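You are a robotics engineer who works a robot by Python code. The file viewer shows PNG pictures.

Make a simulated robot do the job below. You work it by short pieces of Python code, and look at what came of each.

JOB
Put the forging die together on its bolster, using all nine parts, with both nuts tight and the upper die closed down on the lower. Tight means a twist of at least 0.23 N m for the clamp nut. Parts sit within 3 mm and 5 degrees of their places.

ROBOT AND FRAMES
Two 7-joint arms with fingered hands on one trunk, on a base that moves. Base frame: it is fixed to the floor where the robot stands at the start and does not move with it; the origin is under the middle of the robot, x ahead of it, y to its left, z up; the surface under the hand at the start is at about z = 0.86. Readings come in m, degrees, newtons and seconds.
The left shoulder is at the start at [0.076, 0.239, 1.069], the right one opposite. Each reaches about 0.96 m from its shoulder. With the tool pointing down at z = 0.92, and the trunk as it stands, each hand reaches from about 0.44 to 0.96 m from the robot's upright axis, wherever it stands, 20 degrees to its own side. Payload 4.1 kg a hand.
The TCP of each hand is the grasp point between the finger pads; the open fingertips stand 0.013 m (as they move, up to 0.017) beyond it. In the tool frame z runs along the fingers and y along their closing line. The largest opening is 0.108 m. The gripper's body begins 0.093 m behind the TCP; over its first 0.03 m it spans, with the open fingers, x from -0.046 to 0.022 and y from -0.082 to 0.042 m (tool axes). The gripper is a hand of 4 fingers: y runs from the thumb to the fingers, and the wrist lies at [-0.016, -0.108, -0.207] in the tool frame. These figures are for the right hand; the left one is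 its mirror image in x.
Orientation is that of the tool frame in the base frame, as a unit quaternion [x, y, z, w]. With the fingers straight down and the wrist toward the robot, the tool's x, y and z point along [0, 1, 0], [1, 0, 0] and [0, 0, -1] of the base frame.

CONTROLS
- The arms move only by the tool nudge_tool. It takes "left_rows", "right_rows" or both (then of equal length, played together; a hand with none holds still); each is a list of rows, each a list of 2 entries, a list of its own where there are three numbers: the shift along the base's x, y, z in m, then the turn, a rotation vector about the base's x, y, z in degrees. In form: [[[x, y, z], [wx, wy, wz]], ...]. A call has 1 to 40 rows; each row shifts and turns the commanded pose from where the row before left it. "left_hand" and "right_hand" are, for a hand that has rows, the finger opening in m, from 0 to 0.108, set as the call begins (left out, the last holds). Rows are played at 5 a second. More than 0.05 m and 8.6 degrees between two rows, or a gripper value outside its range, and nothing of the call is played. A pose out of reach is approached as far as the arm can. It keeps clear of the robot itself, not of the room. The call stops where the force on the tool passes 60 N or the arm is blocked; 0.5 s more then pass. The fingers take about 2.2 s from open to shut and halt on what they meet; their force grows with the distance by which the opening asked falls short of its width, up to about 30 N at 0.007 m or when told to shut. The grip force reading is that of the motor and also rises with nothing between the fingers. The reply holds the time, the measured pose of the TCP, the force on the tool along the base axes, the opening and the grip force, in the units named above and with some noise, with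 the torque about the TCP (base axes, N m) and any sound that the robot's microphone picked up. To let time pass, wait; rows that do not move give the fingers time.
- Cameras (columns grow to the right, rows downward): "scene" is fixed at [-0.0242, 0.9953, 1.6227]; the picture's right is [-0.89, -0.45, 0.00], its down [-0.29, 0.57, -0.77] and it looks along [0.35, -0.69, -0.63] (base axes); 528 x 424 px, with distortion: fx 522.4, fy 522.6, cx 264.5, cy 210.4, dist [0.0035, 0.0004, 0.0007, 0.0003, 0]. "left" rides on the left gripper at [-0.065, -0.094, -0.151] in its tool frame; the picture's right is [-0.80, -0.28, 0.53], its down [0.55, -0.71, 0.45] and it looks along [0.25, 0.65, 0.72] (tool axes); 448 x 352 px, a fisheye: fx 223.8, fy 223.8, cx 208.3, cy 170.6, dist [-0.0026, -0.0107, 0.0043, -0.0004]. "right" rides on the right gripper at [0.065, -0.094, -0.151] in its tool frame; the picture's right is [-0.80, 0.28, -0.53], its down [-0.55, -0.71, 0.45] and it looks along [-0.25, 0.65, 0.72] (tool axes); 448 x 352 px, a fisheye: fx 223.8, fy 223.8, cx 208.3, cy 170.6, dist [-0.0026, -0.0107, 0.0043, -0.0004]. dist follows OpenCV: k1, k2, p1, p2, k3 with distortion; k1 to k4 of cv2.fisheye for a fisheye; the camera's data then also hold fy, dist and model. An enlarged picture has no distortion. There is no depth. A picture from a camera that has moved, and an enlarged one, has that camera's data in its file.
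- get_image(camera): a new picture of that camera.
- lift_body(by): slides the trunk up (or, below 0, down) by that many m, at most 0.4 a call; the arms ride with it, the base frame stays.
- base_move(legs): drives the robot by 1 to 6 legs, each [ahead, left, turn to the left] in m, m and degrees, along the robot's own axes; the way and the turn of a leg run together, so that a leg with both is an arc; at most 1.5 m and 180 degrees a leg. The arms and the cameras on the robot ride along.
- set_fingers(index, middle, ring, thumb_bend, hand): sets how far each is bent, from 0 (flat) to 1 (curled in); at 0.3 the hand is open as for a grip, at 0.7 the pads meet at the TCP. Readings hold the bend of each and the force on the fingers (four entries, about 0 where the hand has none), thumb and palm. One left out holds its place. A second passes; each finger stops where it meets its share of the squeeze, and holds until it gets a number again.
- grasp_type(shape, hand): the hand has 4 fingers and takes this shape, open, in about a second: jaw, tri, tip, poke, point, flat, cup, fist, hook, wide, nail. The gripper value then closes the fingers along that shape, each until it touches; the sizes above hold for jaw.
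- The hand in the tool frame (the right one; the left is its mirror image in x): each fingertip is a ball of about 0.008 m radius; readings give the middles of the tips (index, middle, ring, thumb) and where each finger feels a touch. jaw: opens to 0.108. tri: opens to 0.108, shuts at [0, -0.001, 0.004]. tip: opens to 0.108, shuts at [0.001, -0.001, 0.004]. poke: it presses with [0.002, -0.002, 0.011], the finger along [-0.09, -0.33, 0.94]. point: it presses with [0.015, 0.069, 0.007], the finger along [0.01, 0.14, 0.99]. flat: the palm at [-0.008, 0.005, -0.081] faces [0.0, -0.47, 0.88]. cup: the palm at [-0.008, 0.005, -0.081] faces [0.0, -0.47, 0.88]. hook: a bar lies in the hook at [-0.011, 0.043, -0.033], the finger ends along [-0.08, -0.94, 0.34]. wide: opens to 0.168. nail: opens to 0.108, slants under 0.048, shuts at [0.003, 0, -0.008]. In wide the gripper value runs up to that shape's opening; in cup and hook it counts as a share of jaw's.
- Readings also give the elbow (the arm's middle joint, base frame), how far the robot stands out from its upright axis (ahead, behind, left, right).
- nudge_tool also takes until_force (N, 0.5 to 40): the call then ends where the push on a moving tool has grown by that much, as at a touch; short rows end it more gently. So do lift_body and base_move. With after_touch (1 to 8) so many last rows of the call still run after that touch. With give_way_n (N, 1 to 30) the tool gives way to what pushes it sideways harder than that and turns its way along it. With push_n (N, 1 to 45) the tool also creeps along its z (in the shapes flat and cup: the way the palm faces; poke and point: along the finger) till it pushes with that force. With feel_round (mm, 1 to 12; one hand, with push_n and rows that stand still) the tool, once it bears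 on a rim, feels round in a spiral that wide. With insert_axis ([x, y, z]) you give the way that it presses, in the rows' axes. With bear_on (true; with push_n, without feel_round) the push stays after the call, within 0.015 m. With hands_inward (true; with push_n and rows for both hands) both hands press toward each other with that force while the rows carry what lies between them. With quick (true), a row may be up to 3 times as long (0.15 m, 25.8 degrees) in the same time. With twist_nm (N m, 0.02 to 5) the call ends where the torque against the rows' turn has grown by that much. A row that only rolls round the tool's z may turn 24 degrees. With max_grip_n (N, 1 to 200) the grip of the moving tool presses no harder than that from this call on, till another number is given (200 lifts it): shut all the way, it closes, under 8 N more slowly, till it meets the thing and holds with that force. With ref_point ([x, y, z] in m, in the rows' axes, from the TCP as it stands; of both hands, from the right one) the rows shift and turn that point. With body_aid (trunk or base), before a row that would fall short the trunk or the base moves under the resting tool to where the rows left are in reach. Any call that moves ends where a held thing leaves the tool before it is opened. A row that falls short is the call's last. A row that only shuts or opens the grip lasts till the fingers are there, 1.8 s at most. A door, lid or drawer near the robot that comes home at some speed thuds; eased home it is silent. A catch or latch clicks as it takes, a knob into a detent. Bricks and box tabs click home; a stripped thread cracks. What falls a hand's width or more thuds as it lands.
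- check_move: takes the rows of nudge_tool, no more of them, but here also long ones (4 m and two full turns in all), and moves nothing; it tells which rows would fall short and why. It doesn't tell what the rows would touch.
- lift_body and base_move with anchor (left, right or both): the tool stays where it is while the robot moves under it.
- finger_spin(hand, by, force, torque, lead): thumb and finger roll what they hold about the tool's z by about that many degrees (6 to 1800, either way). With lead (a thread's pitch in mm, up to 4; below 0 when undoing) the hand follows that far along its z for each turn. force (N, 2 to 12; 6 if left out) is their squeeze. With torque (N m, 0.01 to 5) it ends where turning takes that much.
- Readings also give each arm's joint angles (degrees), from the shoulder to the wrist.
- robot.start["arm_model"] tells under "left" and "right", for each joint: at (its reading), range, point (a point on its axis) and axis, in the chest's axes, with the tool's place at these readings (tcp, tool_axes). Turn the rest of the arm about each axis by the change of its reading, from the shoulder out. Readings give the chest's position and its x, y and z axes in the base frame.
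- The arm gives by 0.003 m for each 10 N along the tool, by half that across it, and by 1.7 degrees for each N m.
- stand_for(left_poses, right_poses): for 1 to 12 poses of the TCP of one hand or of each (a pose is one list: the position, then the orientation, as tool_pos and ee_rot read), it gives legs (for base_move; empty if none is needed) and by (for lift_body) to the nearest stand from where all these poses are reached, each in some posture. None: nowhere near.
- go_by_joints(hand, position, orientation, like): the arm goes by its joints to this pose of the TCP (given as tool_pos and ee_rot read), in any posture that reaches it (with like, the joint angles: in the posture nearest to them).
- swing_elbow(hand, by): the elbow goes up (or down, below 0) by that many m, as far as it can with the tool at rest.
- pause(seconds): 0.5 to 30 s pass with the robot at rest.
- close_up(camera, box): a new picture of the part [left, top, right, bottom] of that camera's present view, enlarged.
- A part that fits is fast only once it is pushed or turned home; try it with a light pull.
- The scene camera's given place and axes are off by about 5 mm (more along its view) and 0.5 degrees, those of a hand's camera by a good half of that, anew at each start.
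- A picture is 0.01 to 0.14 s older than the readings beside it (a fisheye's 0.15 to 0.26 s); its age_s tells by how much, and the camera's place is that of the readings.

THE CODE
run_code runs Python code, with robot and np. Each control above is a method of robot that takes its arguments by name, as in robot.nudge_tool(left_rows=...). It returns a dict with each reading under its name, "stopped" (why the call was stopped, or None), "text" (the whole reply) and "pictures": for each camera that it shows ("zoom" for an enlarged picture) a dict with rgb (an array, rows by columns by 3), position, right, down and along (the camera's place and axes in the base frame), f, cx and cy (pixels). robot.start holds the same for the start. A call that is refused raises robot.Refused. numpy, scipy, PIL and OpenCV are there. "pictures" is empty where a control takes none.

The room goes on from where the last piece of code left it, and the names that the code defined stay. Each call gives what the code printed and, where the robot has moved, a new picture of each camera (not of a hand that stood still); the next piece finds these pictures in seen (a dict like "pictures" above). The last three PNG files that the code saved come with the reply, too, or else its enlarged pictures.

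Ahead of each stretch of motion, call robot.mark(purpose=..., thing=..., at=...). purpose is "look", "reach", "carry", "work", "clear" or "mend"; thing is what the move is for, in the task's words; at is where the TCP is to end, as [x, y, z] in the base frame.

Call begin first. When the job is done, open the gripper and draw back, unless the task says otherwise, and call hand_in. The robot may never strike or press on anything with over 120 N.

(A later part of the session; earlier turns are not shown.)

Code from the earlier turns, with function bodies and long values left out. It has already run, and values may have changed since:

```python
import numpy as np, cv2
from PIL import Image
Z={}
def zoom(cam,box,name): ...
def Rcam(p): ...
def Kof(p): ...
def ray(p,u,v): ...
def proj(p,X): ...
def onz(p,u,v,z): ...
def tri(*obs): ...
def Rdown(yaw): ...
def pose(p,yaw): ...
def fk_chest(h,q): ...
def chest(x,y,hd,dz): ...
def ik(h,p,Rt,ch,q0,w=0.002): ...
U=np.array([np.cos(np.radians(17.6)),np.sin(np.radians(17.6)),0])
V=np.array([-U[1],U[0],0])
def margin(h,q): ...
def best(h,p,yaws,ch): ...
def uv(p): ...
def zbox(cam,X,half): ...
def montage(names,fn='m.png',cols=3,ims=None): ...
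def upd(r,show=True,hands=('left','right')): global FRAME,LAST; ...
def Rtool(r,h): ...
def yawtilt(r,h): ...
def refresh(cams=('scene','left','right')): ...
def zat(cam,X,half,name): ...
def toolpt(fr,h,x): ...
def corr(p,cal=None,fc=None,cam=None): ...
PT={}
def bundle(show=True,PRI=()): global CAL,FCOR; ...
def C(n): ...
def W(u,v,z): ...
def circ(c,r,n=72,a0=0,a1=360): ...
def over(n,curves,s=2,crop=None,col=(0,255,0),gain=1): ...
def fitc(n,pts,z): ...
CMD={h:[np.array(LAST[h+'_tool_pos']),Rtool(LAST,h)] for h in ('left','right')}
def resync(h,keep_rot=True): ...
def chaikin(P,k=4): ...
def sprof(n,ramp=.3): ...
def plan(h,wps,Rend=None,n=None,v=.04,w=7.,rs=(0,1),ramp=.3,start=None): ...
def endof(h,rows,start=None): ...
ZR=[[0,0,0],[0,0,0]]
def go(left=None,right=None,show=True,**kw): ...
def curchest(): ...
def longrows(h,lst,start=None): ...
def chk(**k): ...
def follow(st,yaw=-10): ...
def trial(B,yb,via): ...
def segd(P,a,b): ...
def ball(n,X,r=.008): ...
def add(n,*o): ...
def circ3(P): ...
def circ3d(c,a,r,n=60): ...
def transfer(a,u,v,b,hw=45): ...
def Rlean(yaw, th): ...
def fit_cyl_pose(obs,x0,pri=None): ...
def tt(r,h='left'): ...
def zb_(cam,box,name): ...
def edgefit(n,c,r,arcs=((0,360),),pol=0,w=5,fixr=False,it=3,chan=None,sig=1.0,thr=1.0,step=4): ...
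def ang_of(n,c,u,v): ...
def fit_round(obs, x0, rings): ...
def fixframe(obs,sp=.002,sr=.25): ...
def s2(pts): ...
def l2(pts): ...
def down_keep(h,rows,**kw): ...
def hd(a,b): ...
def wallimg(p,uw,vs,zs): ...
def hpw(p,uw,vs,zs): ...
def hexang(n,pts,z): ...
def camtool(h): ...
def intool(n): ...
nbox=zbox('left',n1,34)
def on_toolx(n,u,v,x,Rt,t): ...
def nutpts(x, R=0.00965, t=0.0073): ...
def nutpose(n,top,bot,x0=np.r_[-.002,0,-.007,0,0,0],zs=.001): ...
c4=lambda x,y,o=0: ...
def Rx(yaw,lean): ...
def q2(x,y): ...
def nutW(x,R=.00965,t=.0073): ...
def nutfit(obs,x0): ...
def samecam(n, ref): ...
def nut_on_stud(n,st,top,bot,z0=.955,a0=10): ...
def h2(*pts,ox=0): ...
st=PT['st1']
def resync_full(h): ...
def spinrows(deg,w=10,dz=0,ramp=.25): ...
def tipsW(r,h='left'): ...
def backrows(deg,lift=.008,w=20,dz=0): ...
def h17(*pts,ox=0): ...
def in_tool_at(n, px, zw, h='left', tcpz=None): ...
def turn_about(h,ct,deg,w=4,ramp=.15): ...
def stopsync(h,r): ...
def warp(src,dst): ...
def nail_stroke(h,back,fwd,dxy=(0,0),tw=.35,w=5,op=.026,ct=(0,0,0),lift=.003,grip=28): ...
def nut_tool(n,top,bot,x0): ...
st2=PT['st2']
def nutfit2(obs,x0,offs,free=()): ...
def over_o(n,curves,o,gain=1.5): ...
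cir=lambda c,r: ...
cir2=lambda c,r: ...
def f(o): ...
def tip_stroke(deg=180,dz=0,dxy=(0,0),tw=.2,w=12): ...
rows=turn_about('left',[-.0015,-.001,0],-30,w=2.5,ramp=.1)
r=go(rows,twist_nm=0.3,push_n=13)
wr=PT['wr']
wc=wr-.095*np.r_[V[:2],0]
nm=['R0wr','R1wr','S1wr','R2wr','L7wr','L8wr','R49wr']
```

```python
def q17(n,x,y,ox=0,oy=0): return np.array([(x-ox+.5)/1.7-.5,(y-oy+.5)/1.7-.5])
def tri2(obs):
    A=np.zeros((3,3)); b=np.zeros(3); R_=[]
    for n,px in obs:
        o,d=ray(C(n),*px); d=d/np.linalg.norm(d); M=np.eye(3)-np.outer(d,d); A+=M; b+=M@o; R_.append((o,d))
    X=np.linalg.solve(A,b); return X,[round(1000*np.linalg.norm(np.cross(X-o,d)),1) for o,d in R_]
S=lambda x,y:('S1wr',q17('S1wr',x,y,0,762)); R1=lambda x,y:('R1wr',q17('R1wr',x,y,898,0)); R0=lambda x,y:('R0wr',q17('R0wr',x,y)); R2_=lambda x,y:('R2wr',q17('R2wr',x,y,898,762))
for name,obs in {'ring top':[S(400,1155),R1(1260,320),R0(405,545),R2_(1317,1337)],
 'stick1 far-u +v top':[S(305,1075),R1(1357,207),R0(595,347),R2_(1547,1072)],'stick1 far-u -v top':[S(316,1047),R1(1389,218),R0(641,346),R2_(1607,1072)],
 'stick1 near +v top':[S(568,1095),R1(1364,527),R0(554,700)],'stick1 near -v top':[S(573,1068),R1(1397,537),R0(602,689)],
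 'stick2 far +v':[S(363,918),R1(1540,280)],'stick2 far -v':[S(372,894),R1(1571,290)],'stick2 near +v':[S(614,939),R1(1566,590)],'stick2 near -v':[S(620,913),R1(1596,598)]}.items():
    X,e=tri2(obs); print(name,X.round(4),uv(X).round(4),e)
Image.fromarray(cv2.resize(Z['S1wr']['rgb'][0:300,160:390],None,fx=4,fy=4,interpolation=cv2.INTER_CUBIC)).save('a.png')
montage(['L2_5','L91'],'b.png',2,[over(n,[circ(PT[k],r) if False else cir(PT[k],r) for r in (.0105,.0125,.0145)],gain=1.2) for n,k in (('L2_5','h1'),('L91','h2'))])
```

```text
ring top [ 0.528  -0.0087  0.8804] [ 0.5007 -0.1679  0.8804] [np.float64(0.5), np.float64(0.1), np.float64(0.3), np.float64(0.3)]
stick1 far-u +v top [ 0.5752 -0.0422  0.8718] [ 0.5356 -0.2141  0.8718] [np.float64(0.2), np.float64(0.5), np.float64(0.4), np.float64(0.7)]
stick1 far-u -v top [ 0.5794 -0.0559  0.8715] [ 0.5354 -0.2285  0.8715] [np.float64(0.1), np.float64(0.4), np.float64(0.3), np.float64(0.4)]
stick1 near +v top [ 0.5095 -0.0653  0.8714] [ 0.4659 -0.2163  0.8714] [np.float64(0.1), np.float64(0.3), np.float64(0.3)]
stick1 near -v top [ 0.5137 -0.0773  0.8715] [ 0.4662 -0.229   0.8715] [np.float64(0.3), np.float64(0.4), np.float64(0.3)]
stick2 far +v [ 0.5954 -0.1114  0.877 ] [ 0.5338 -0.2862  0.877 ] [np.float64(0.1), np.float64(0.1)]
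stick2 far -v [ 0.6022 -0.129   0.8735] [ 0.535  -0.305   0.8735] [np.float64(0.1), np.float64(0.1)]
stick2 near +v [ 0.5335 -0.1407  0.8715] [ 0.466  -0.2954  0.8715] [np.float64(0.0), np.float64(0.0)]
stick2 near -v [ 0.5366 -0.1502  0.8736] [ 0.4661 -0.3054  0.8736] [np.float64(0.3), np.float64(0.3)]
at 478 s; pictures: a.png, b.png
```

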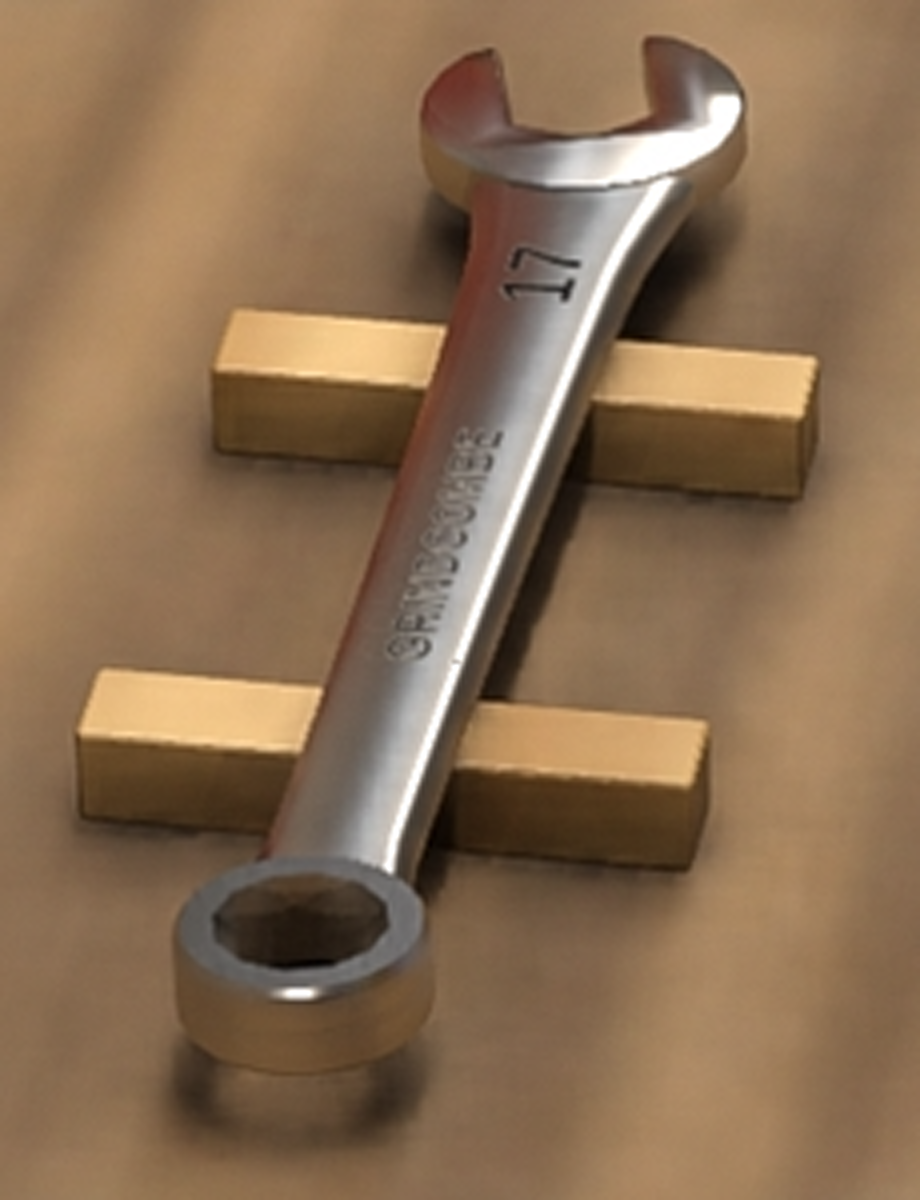

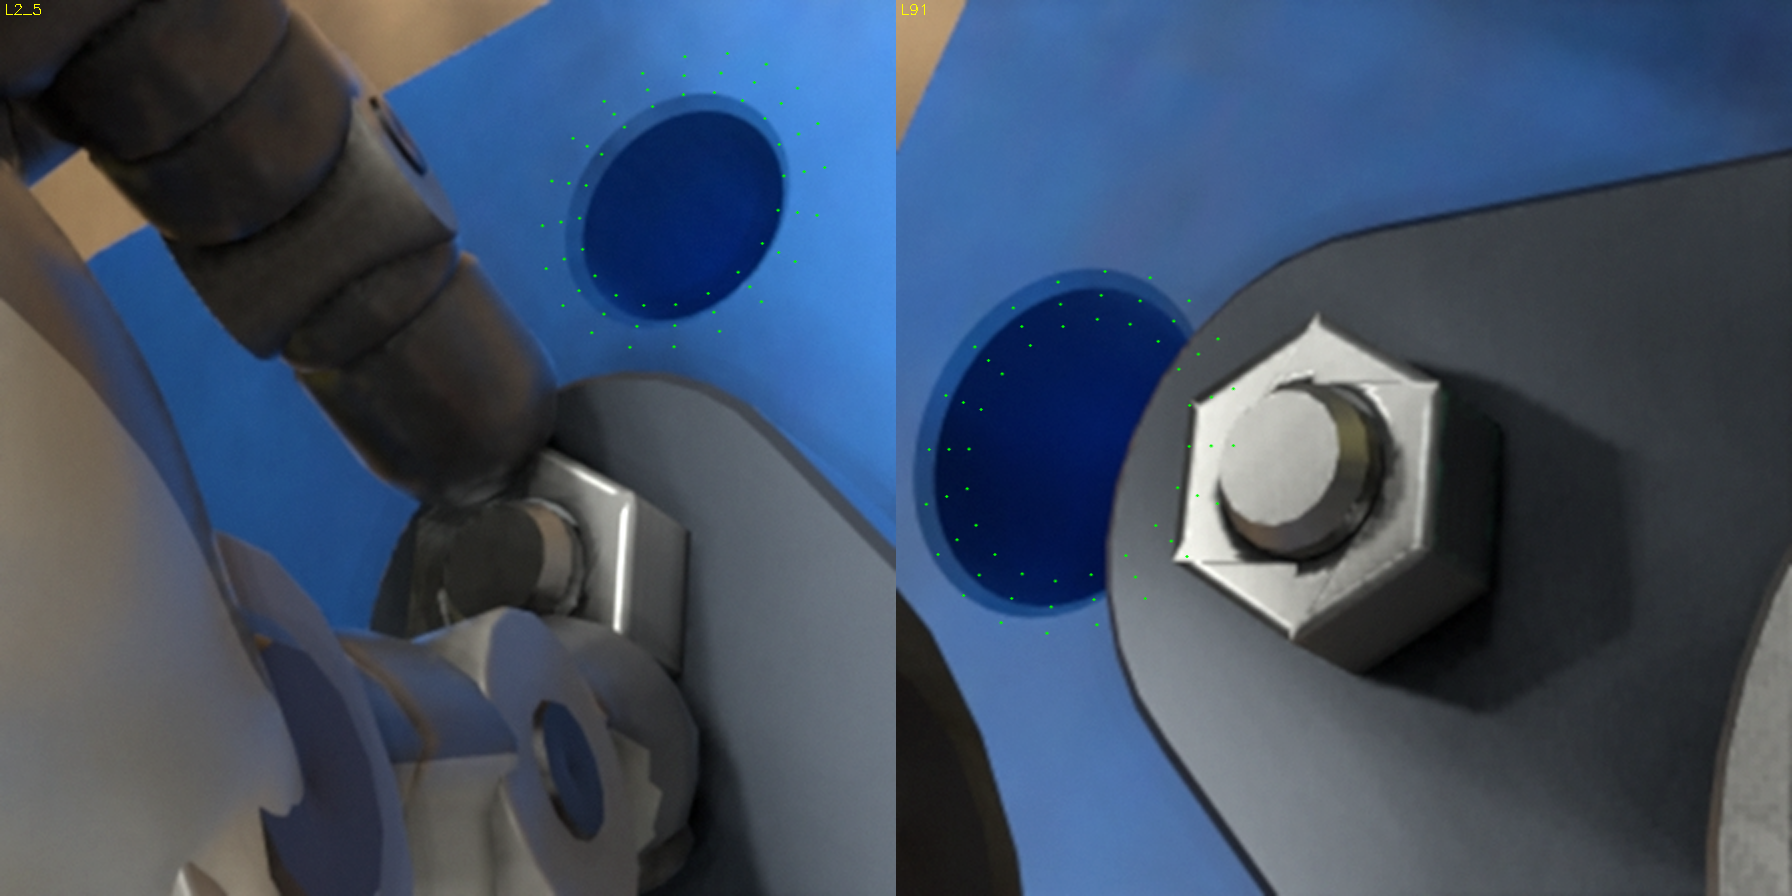

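```python
def q4(x,y): return ((x+.5)/4-.5+160,(y+.5)/4-.5)
pc=C('S1wr')
for nm_,px,z in [('tipL',(495,52),.8788),('tipR',(644,42),.8788),('inL',(513,122),.8788),('inR',(650,113),.8788),('throat',(580,135),.8788),('outL',(421,108),.878),('outR',(746,100),.878),('headback',(590,187),.8788),('headside',(430,172),.871),
    ('hL1',(445,322),.875),('hR1',(615,338),.875),('hL2',(322,690),.875),('hR2',(482,700),.875),('hL3',(400,470),.875),('hR3',(560,490),.875),('ringL',(175,935),.8795),('ringR',(432,930),.8795)]:
    X=onz(pc,*q4(*px),z); print(nm_,uv(X).round(4))
for y,t in ((1072,'ring bottom front'),(1000,'ring top front')):
    o,d=ray(pc,*q4(300,y)); ou,du=uv(o),uv(o+d)-uv(o); print(t,(ou+du*((-.1679+.0135)-ou[1])/du[1]).round(4))
# rectified top view of the wrench
def topview(n,c,half,z,s=6000):
    p=C(n); N=int(2*half[0]*s),int(2*half[1]*s); a,b=np.meshgrid(np.linspace(half[0],-half[0],N[0]),np.linspace(half[1],-half[1],N[1]))
    X=np.stack([c[0]+b*U[0]+a*V[0],c[1]+b*U[1]+a*V[1],z+0*a],-1).reshape(-1,3); q=proj(p,X).reshape(N[1],N[0],2).astype(np.float32)
    return cv2.remap(Z[n]['rgb'],q[...,0],q[...,1],cv2.INTER_CUBIC)
Image.fromarray(topview('S1wr',W(.5007,-.265,0),(.125,.04),.8788)).save('a.png')
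```

```text
tipL [ 0.5139 -0.3608  0.8788]
tipR [ 0.4966 -0.3661  0.8788]
inL [ 0.5089 -0.3447  0.8788]
inR [ 0.4931 -0.3494  0.8788]
throat [ 0.5005 -0.3429  0.8788]
outL [ 0.5205 -0.3476  0.878 ]
outR [ 0.4826 -0.3557  0.878 ]
headback [ 0.4973 -0.331   0.8788]
headside [ 0.5191 -0.3448  0.871 ]
hL1 [ 0.5099 -0.3041  0.875 ]
hR1 [ 0.4897 -0.3037  0.875 ]
hL2 [ 0.5094 -0.2231  0.875 ]
hR2 [ 0.4914 -0.2239  0.875 ]
hL3 [ 0.5092 -0.2707  0.875 ]
hR3 [ 0.4903 -0.2694  0.875 ]
ringL [ 0.5146 -0.165   0.8795]
ringR [ 0.4874 -0.1704  0.8795]
ring bottom front [ 0.4991 -0.1544  0.8704]
ring top front [ 0.4989 -0.1544  0.8797]
at 478 s; pictures: a.png
```

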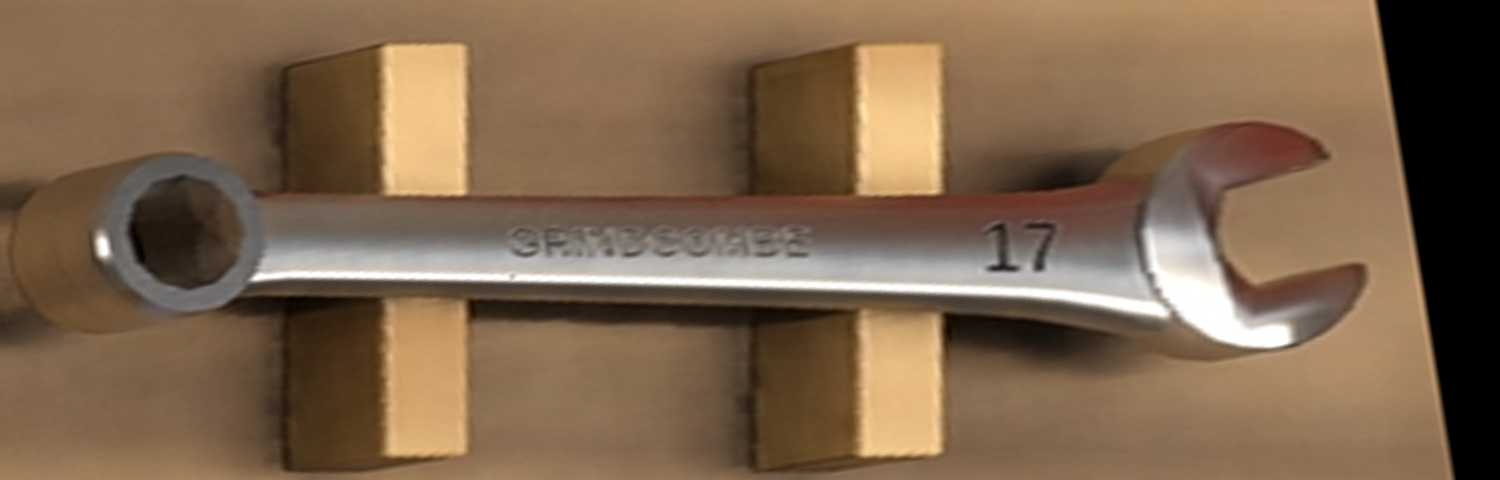

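```python
resync('left'); CMD['left'][0][:2]=[.2368,.2470]
WG=W(.5004,-.266,.8783); print(WG)
pB=PT['pilB']
L=[ZR]*2+plan('left',[CMD['left'][0]+[0,0,.05],[.27,.40,1.06],[pB[0]-.01,pB[1]-.01,1.065]],Rdown(-60),w=7,v=.035,rs=(.12,1))
Rr=plan('right',[[.50,-.10,.97],np.r_[WG[:2],.93],np.r_[WG[:2],.905]],Rx(17.6,2.5),n=len(L))
c=chk(left_rows=L,right_rows=Rr); print(len(L),c)
if c==['every row is in reach']:
    robot.mark(purpose='reach',thing='wrench',at=WG.tolist())
    r=go(L+[ZR],Rr+[ZR],left_hand=0.04,right_hand=0.036,max_grip_n=200); tt(r,'right')
    refresh()
    zat('right',WG,40,'R148'); zat('scene',WG,36,'S148'); zat('scene',np.array([.257,.185,.945]),40,'S148b'); zat('left',np.array([.257,.185,.945]),30,'L148b')
    montage(['R148','S148','S148b','L148b'],'m.png',2,[cv2.resize(Z[n]['rgb'],None,fx=1.6,fy=1.6,interpolation=cv2.INTER_CUBIC) for n in ('R148','S148','S148b','L148b')])
```

```text
[ 0.5574 -0.1022  0.8783]
25 ['every row is in reach']
t 485.4 stopped: None frame 148
   ["left joints allow a turn about the tool's z of: [60.0, -230.0]", "right joints allow a turn about the tool's z of: [350.0, -10.0]"]
  left [0.3679 0.6153 1.0602] yaw/tilt [-60.2   -0.61  -0.4 ] F [0.4, 1.0, 0.3] M [0.05, -0.03, 0.02] open 0.0418 grip 0.1 ff [0.0, 0.0, 0.0, 0.1, 0.1, 0.0]
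  right [ 0.556  -0.1031  0.9036] yaw/tilt [17.5   1.92  0.3 ] F [0.2, 0.1, 0.7] M [0.01, 0.0, 0.02] open 0.0379 grip 0.1 ff [0.1, 0.0, 0.1, 0.1, 0.1, 0.0]
   cmd [0.3682 0.6166 1.065 ] meas-cmd mm [-0.3 -1.3 -4.8] rot [-0.4   0.61 -0.2 ] elbow [-0.0178, 0.7074, 1.246] q [105.9, 79.3, -90.2, 84.0, 140.0, -72.7, -50.0]
   cmd [ 0.5574 -0.1022  0.905 ] meas-cmd mm [-1.4 -0.9 -1.4] rot [-0.46  0.46 -0.11] elbow [0.1977, -0.3743, 1.138] q [70.0, 84.6, -67.9, 92.3, -97.2, 50.4, -155.4]
   tips [[0.0094, 0.0264, 0.0041], [-0.0099, 0.0257, 0.0045], [-0.0266, -0.0082, -0.06], [-0.0021, -0.0264, 0.0033]] touch None meanF None
at 485 s; pictures: scene, right, left, m.png
```

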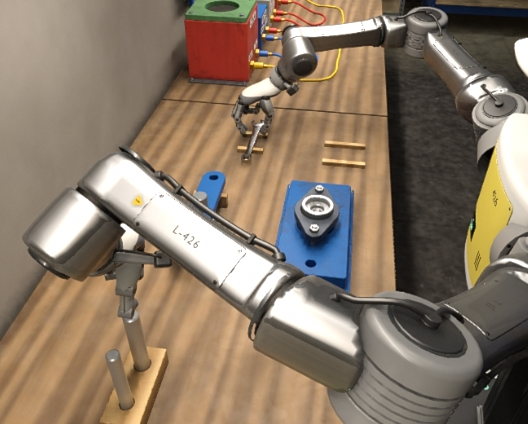

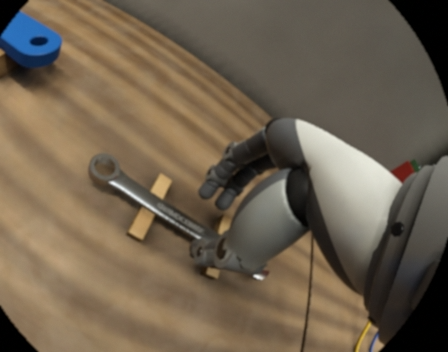

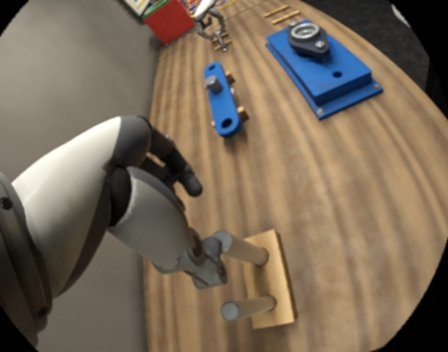

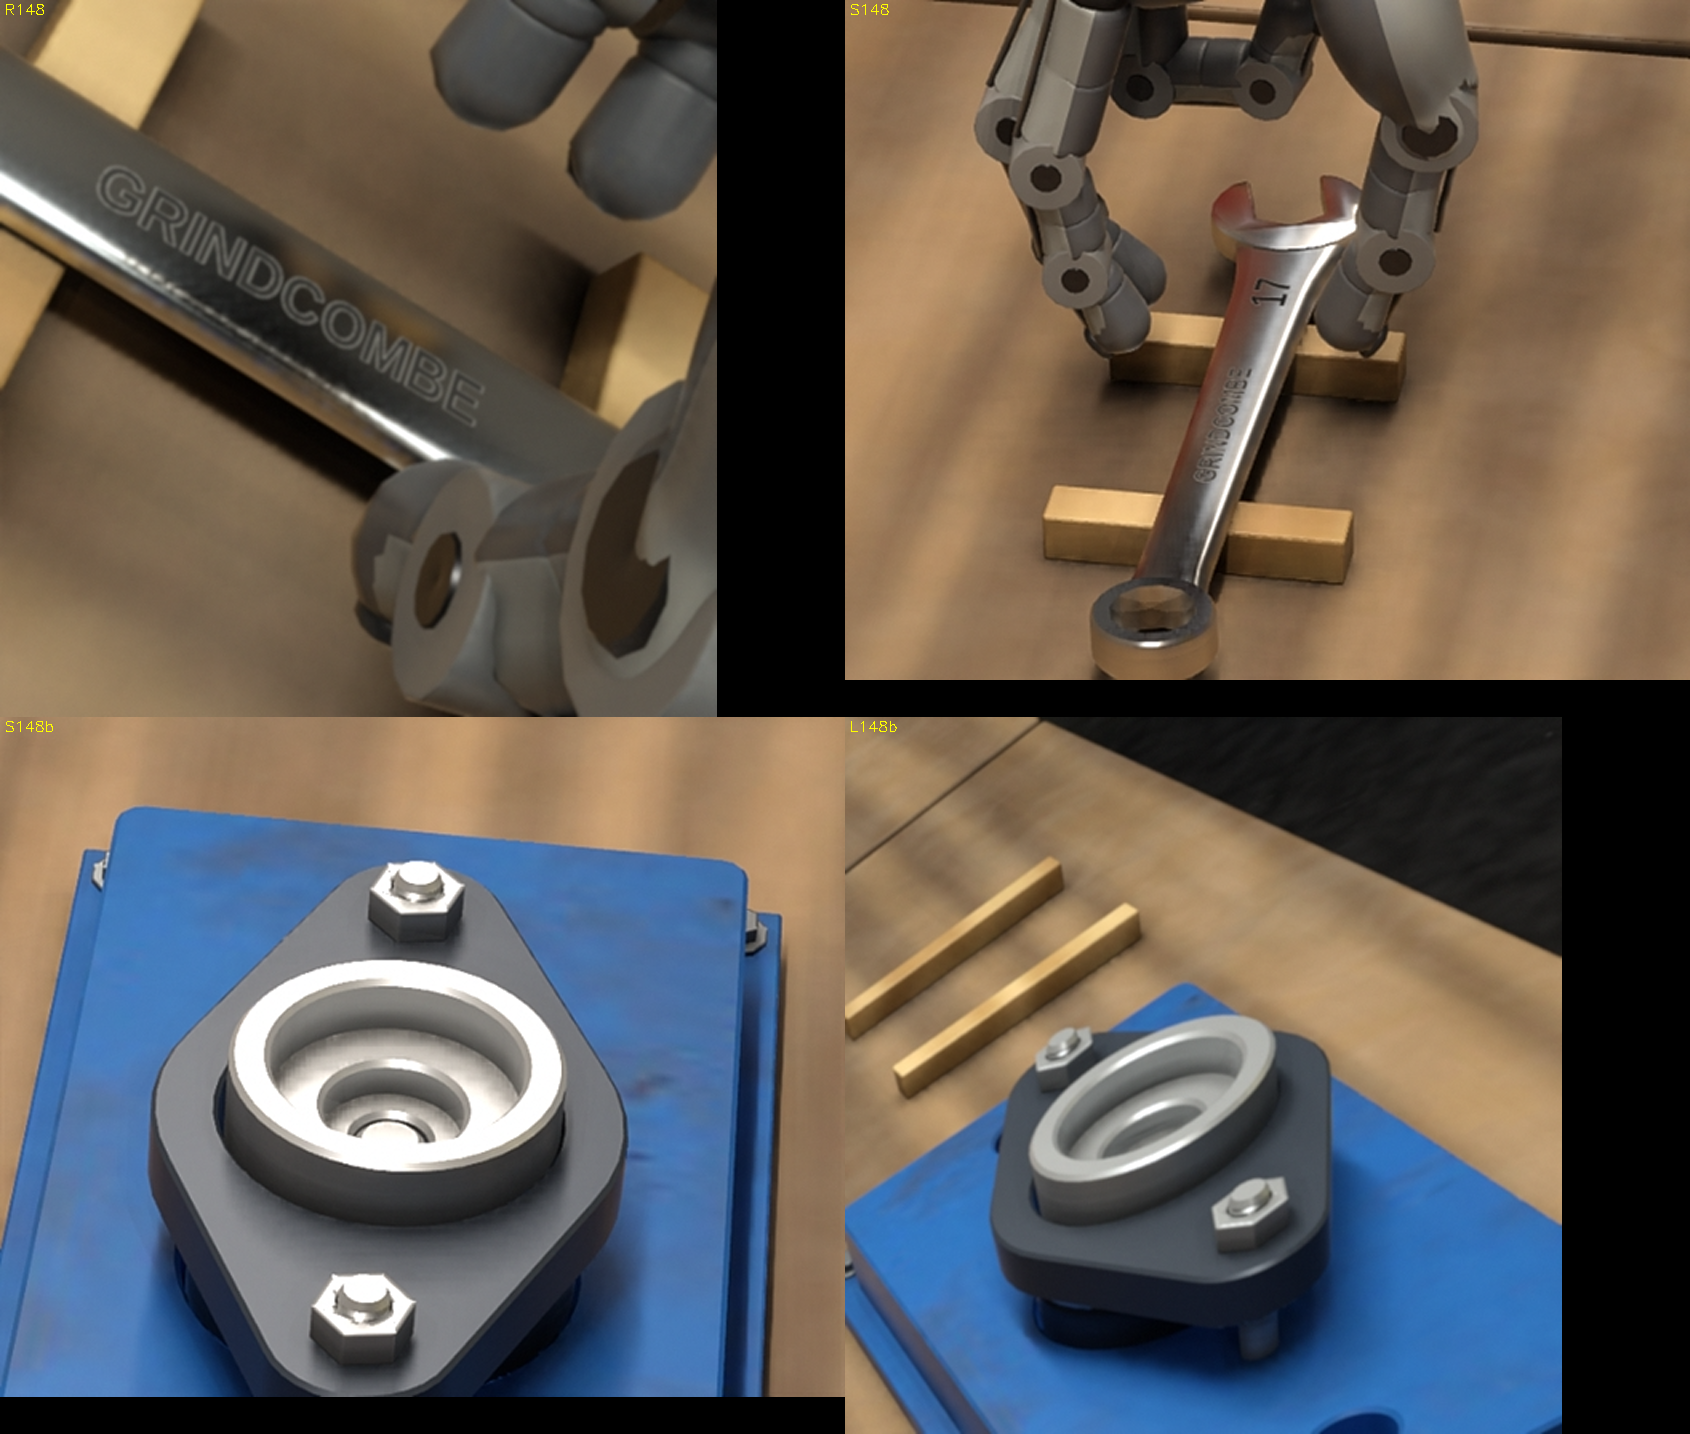

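```python
zat('scene',st-[0,0,.004],7,'S148n1'); zat('scene',st2-[0,0,.004],7,'S148n2')
montage(['S148n1','S148n2'],'a.png',2,[cv2.resize(np.clip(Z[n]['rgb']*.9,0,255).astype(np.uint8),None,fx=1.7,fy=1.7,interpolation=cv2.INTER_CUBIC) for n in ('S148n1','S148n2')])
def wpose(stud,yaw,back=0,z=.95,Lw=.086):
    ph=np.radians(yaw+90); op=np.radians(yaw-75)
    return np.r_[stud[:2]+Lw*np.array([np.cos(ph),np.sin(ph)])-back*np.array([np.cos(op),np.sin(op)]),z]
up=(WG+[0,0,.09],17.6)
for nm_,seq in {'n1 -75':[up,(wpose(st,-75,.03,.98),-75),(wpose(st,-75),-75),(wpose(st,-105),-105)],
 'n2 -75':[up,(wpose(st,-75,.03,.98),-75),(wpose(st2,-75,.03),-75),(wpose(st2,-75),-75),(wpose(st2,-100),-100)],
 'n2 -15':[up,(wpose(st2,-15,.03,.99),-15),(wpose(st2,-15),-15),(wpose(st2,-45),-45)]}.items():
    print(nm_,[s_[0].round(3).tolist() for s_ in seq[1:]],chk(right_rows=longrows('right',seq,None)))
zat('right',PT['wr'],22,'R148r'); zat('right',W(.503,-.352,.878),14,'R148o'); zat('scene',W(.503,-.35,.878),12,'S148o')
montage(['R148r','R148o','S148o'],'b.png',3)
```

```text
n1 -75 [[0.386, 0.159, 0.98], [0.36, 0.144, 0.95], [0.36, 0.1, 0.95]] ['every row is in reach']
n2 -75 [[0.386, 0.159, 0.98], [0.346, 0.285, 0.95], [0.32, 0.27, 0.95], [0.322, 0.232, 0.95]] ['every row is in reach']
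n2 -15 [[0.259, 0.361, 0.99], [0.259, 0.331, 0.95], [0.298, 0.308, 0.95]] ['every row is in reach']
at 485 s; pictures: scene, a.png, b.png
```

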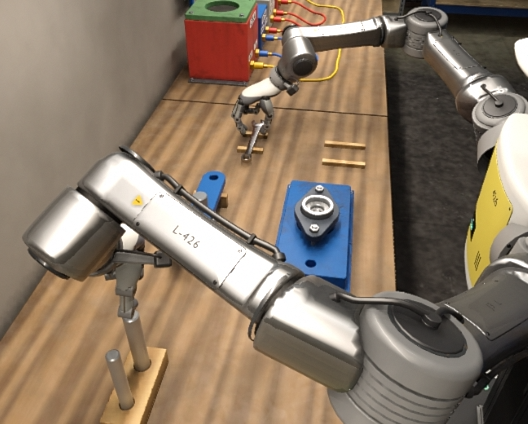

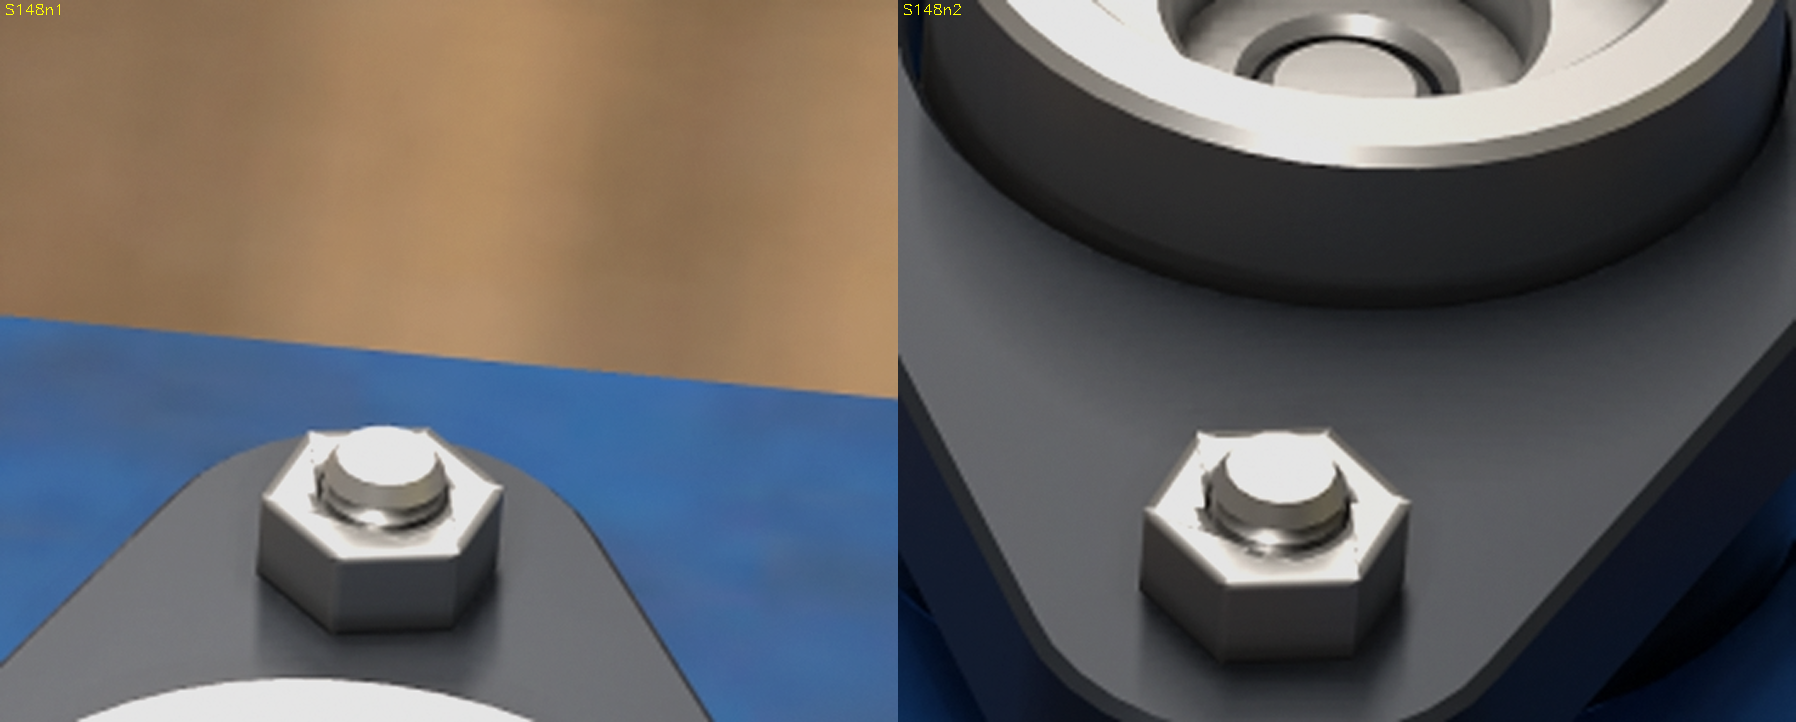

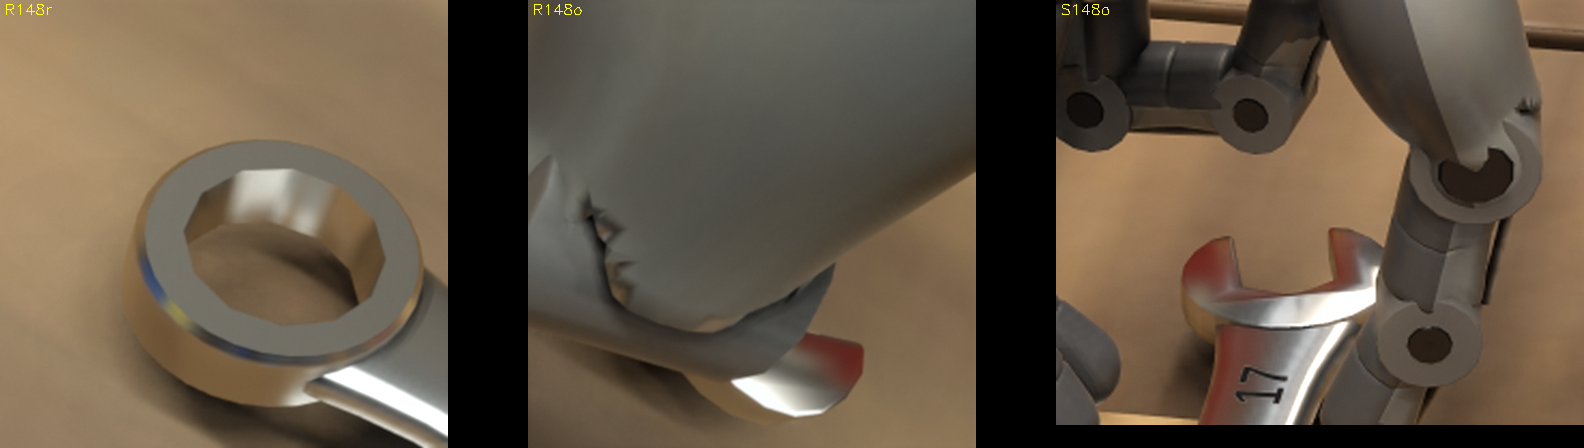

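```python
p0=CMD['right'][0].copy()
r=go(None,plan('right',[p0+[.0008,.0003,-.022]],n=4),show=False)
keep=CMD['right'][0].copy()
rows=[[[0,0,-.0015],[0,0,0]]]*8+[[[0,0,.0027],[0,0,0]],ZR]
r=robot.nudge_tool(right_rows=rows,until_force=2,after_touch=2); upd(r,hands=('right',)); tt(r,'right'); resync('right'); CMD['right'][0][:2]=keep[:2]
refresh(('scene','right'))
zat('scene',WG,14,'S150'); zat('right',WG,36,'R150')
print(tipsW(r,'right'))
montage(['S150','R150'],'m.png',2,[cv2.resize(Z[n]['rgb'],None,fx=1.7,fy=1.7,interpolation=cv2.INTER_CUBIC) for n in ('S150','R150')])
```

```text
t 489.8 stopped: None frame 150
   ["right joints allow a turn about the tool's z of: [350.0, -10.0]", 'a touch in row 7; it went on from row 9']
  right [ 0.5571 -0.1028  0.877 ] yaw/tilt [17.41  1.9   0.45] F [0.6, -0.6, 0.1] M [0.01, -0.01, 0.02] open 0.0381 grip 0.1 ff [0.1, 0.1, 0.0, 0.1, 0.0, 0.1]
   tips [[0.0094, 0.0264, 0.0041], [-0.0099, 0.0257, 0.0045], [-0.0266, -0.0082, -0.06], [-0.0021, -0.0264, 0.0033]] touch None meanF None
[array([ 0.5796, -0.0859,  0.8738]), array([ 0.5327, -0.1127,  0.8728])]
at 490 s; pictures: scene, right, m.png
```

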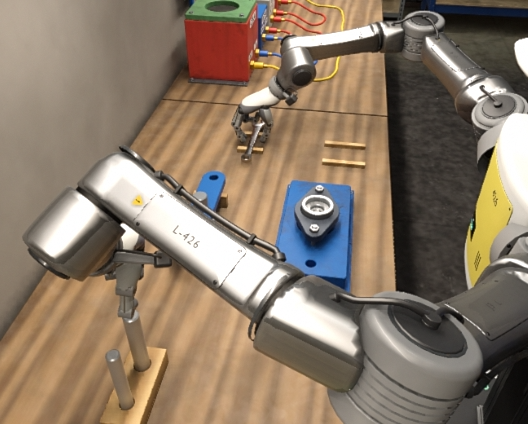

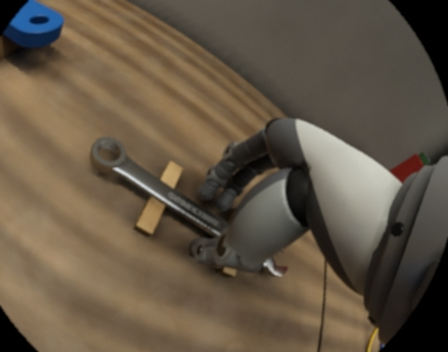

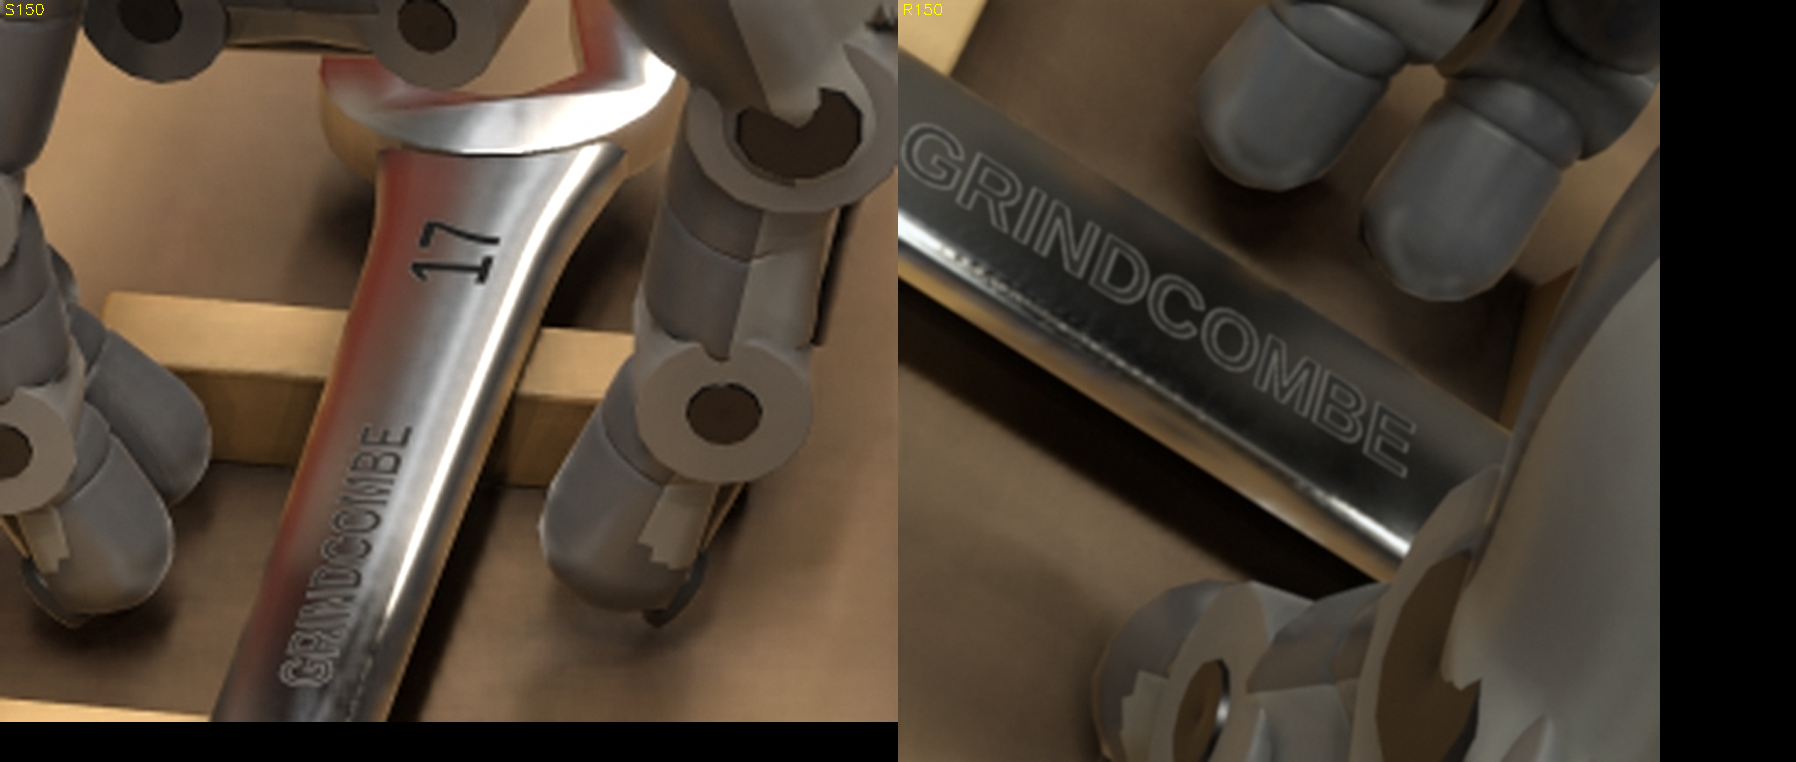

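```python
rbR=[82,130,134,182]; rbO=[255,245,301,291]
zb_('right',rbR,'R150r'); zb_('right',rbO,'R150o')
r=go(None,[[[0,0,.0005],[0,0,0]]]+[ZR]*3,right_hand=0.,max_grip_n=26); tt(r,'right')
zb_('right',rbR,'R151r'); zb_('right',rbO,'R151o')
robot.mark(purpose='carry',thing='wrench',at=wpose(st,-75).tolist())
r=go(None,[[[0,0,z],[0,0,0]] for z in (.002,.004,.004,.002)]+[ZR]); tt(r,'right')
refresh(('scene','right'))
zb_('right',rbR,'R152r'); zb_('right',rbO,'R152o'); zat('scene',WG,36,'S152')
montage(['R150r','R151r','R152r','R150o','R151o','R152o'],'m.png',3); Image.fromarray(over('S152',[])).save('a.png')
```

```text
t 492.3 stopped: None frame 151
   ["right joints allow a turn about the tool's z of: [350.0, -10.0]"]
  right [ 0.5582 -0.1035  0.8755] yaw/tilt [17.41  1.9   0.45] F [-0.6, 0.2, -0.1] M [-0.03, 0.01, 0.04] open 0.0136 grip 25.7 ff [12.3, 11.5, 0.0, 0.0, 23.8, 0.0]
   cmd [ 0.5582 -0.1019  0.8775] meas-cmd mm [-0.  -1.6 -2. ] rot [-0.29  0.49 -0.2 ] elbow [0.2027, -0.3729, 1.1282] q [67.8, 83.6, -68.4, 92.1, -99.2, 48.0, -154.2]
   tips [[0.0081, 0.0135, 0.0039], [-0.0104, 0.0119, 0.004], [-0.0272, -0.006, -0.0704], [0.0004, -0.0149, 0.0019]] touch [[0.0082, 0.008, 0.0033], [-0.0098, 0.0084, 0.0031], None, [0.0005, -0.0096, 0.0031]] meanF [-0.04, -0.14, -0.14]
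t 493.8 stopped: None frame 152
   ["right joints allow a turn about the tool's z of: [350.0, -10.0]"]
  right [ 0.5573 -0.1026  0.8898] yaw/tilt [17.25  1.9   0.45] F [-0.4, -0.4, -2.0] M [0.03, 0.02, 0.02] open 0.0116 grip 25.4 ff [10.0, 13.6, 0.0, 0.0, 23.6, 0.0]
   cmd [ 0.5582 -0.1019  0.8895] meas-cmd mm [-0.9 -0.7  0.3] rot [-0.29  0.49 -0.36] elbow [0.2014, -0.3743, 1.1334] q [68.7, 84.0, -67.8, 92.2, -98.3, 49.3, -154.7]
   tips [[0.0114, 0.0124, 0.0045], [-0.0079, 0.0137, 0.0046], [-0.0262, -0.0051, -0.0708], [-0.0003, -0.0151, 0.0036]] touch [[0.0103, 0.007, 0.0034], [-0.0078, 0.0085, 0.0044], None, [0.0001, -0.0101, 0.0037]] meanF None
at 494 s; pictures: scene, right, m.png, a.png
```

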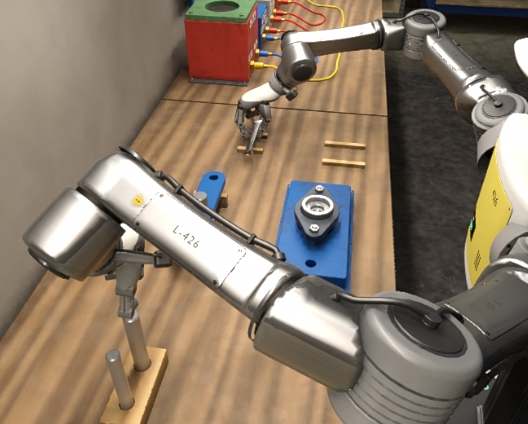

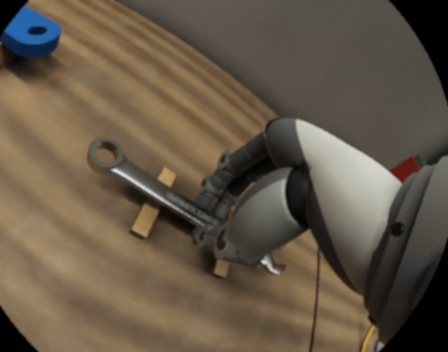

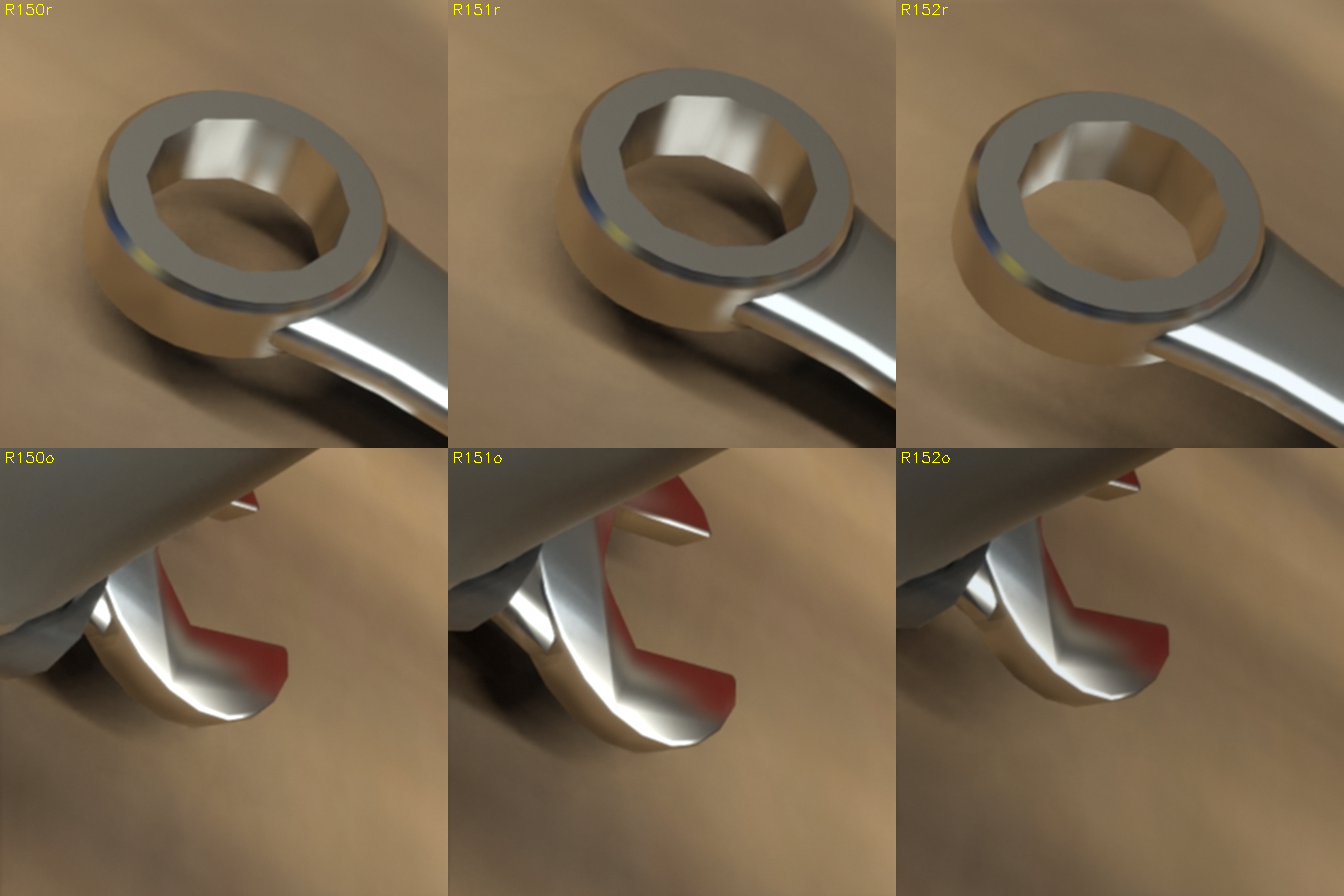

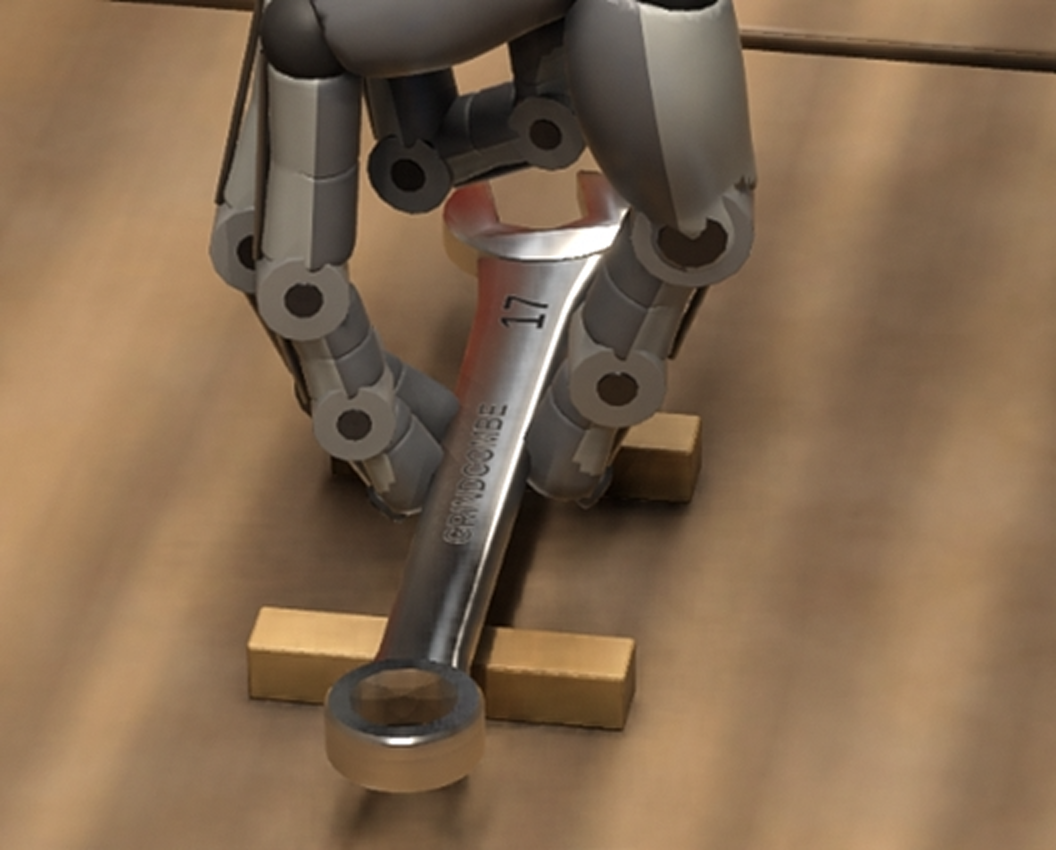

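```python
montage(['R150r','R150o'],'a.png',2,[over(n,[],gain=1.3) for n in ('R150r','R150o')])
montage(['R152r','R152o'],'b.png',2,[over(n,[],gain=1.3) for n in ('R152r','R152o')])
montage(['R151r','R151o'],'c.png',2,[over(n,[],gain=1.3) for n in ('R151r','R151o')])
```

```text
at 494 s; pictures: a.png, b.png, c.png
```

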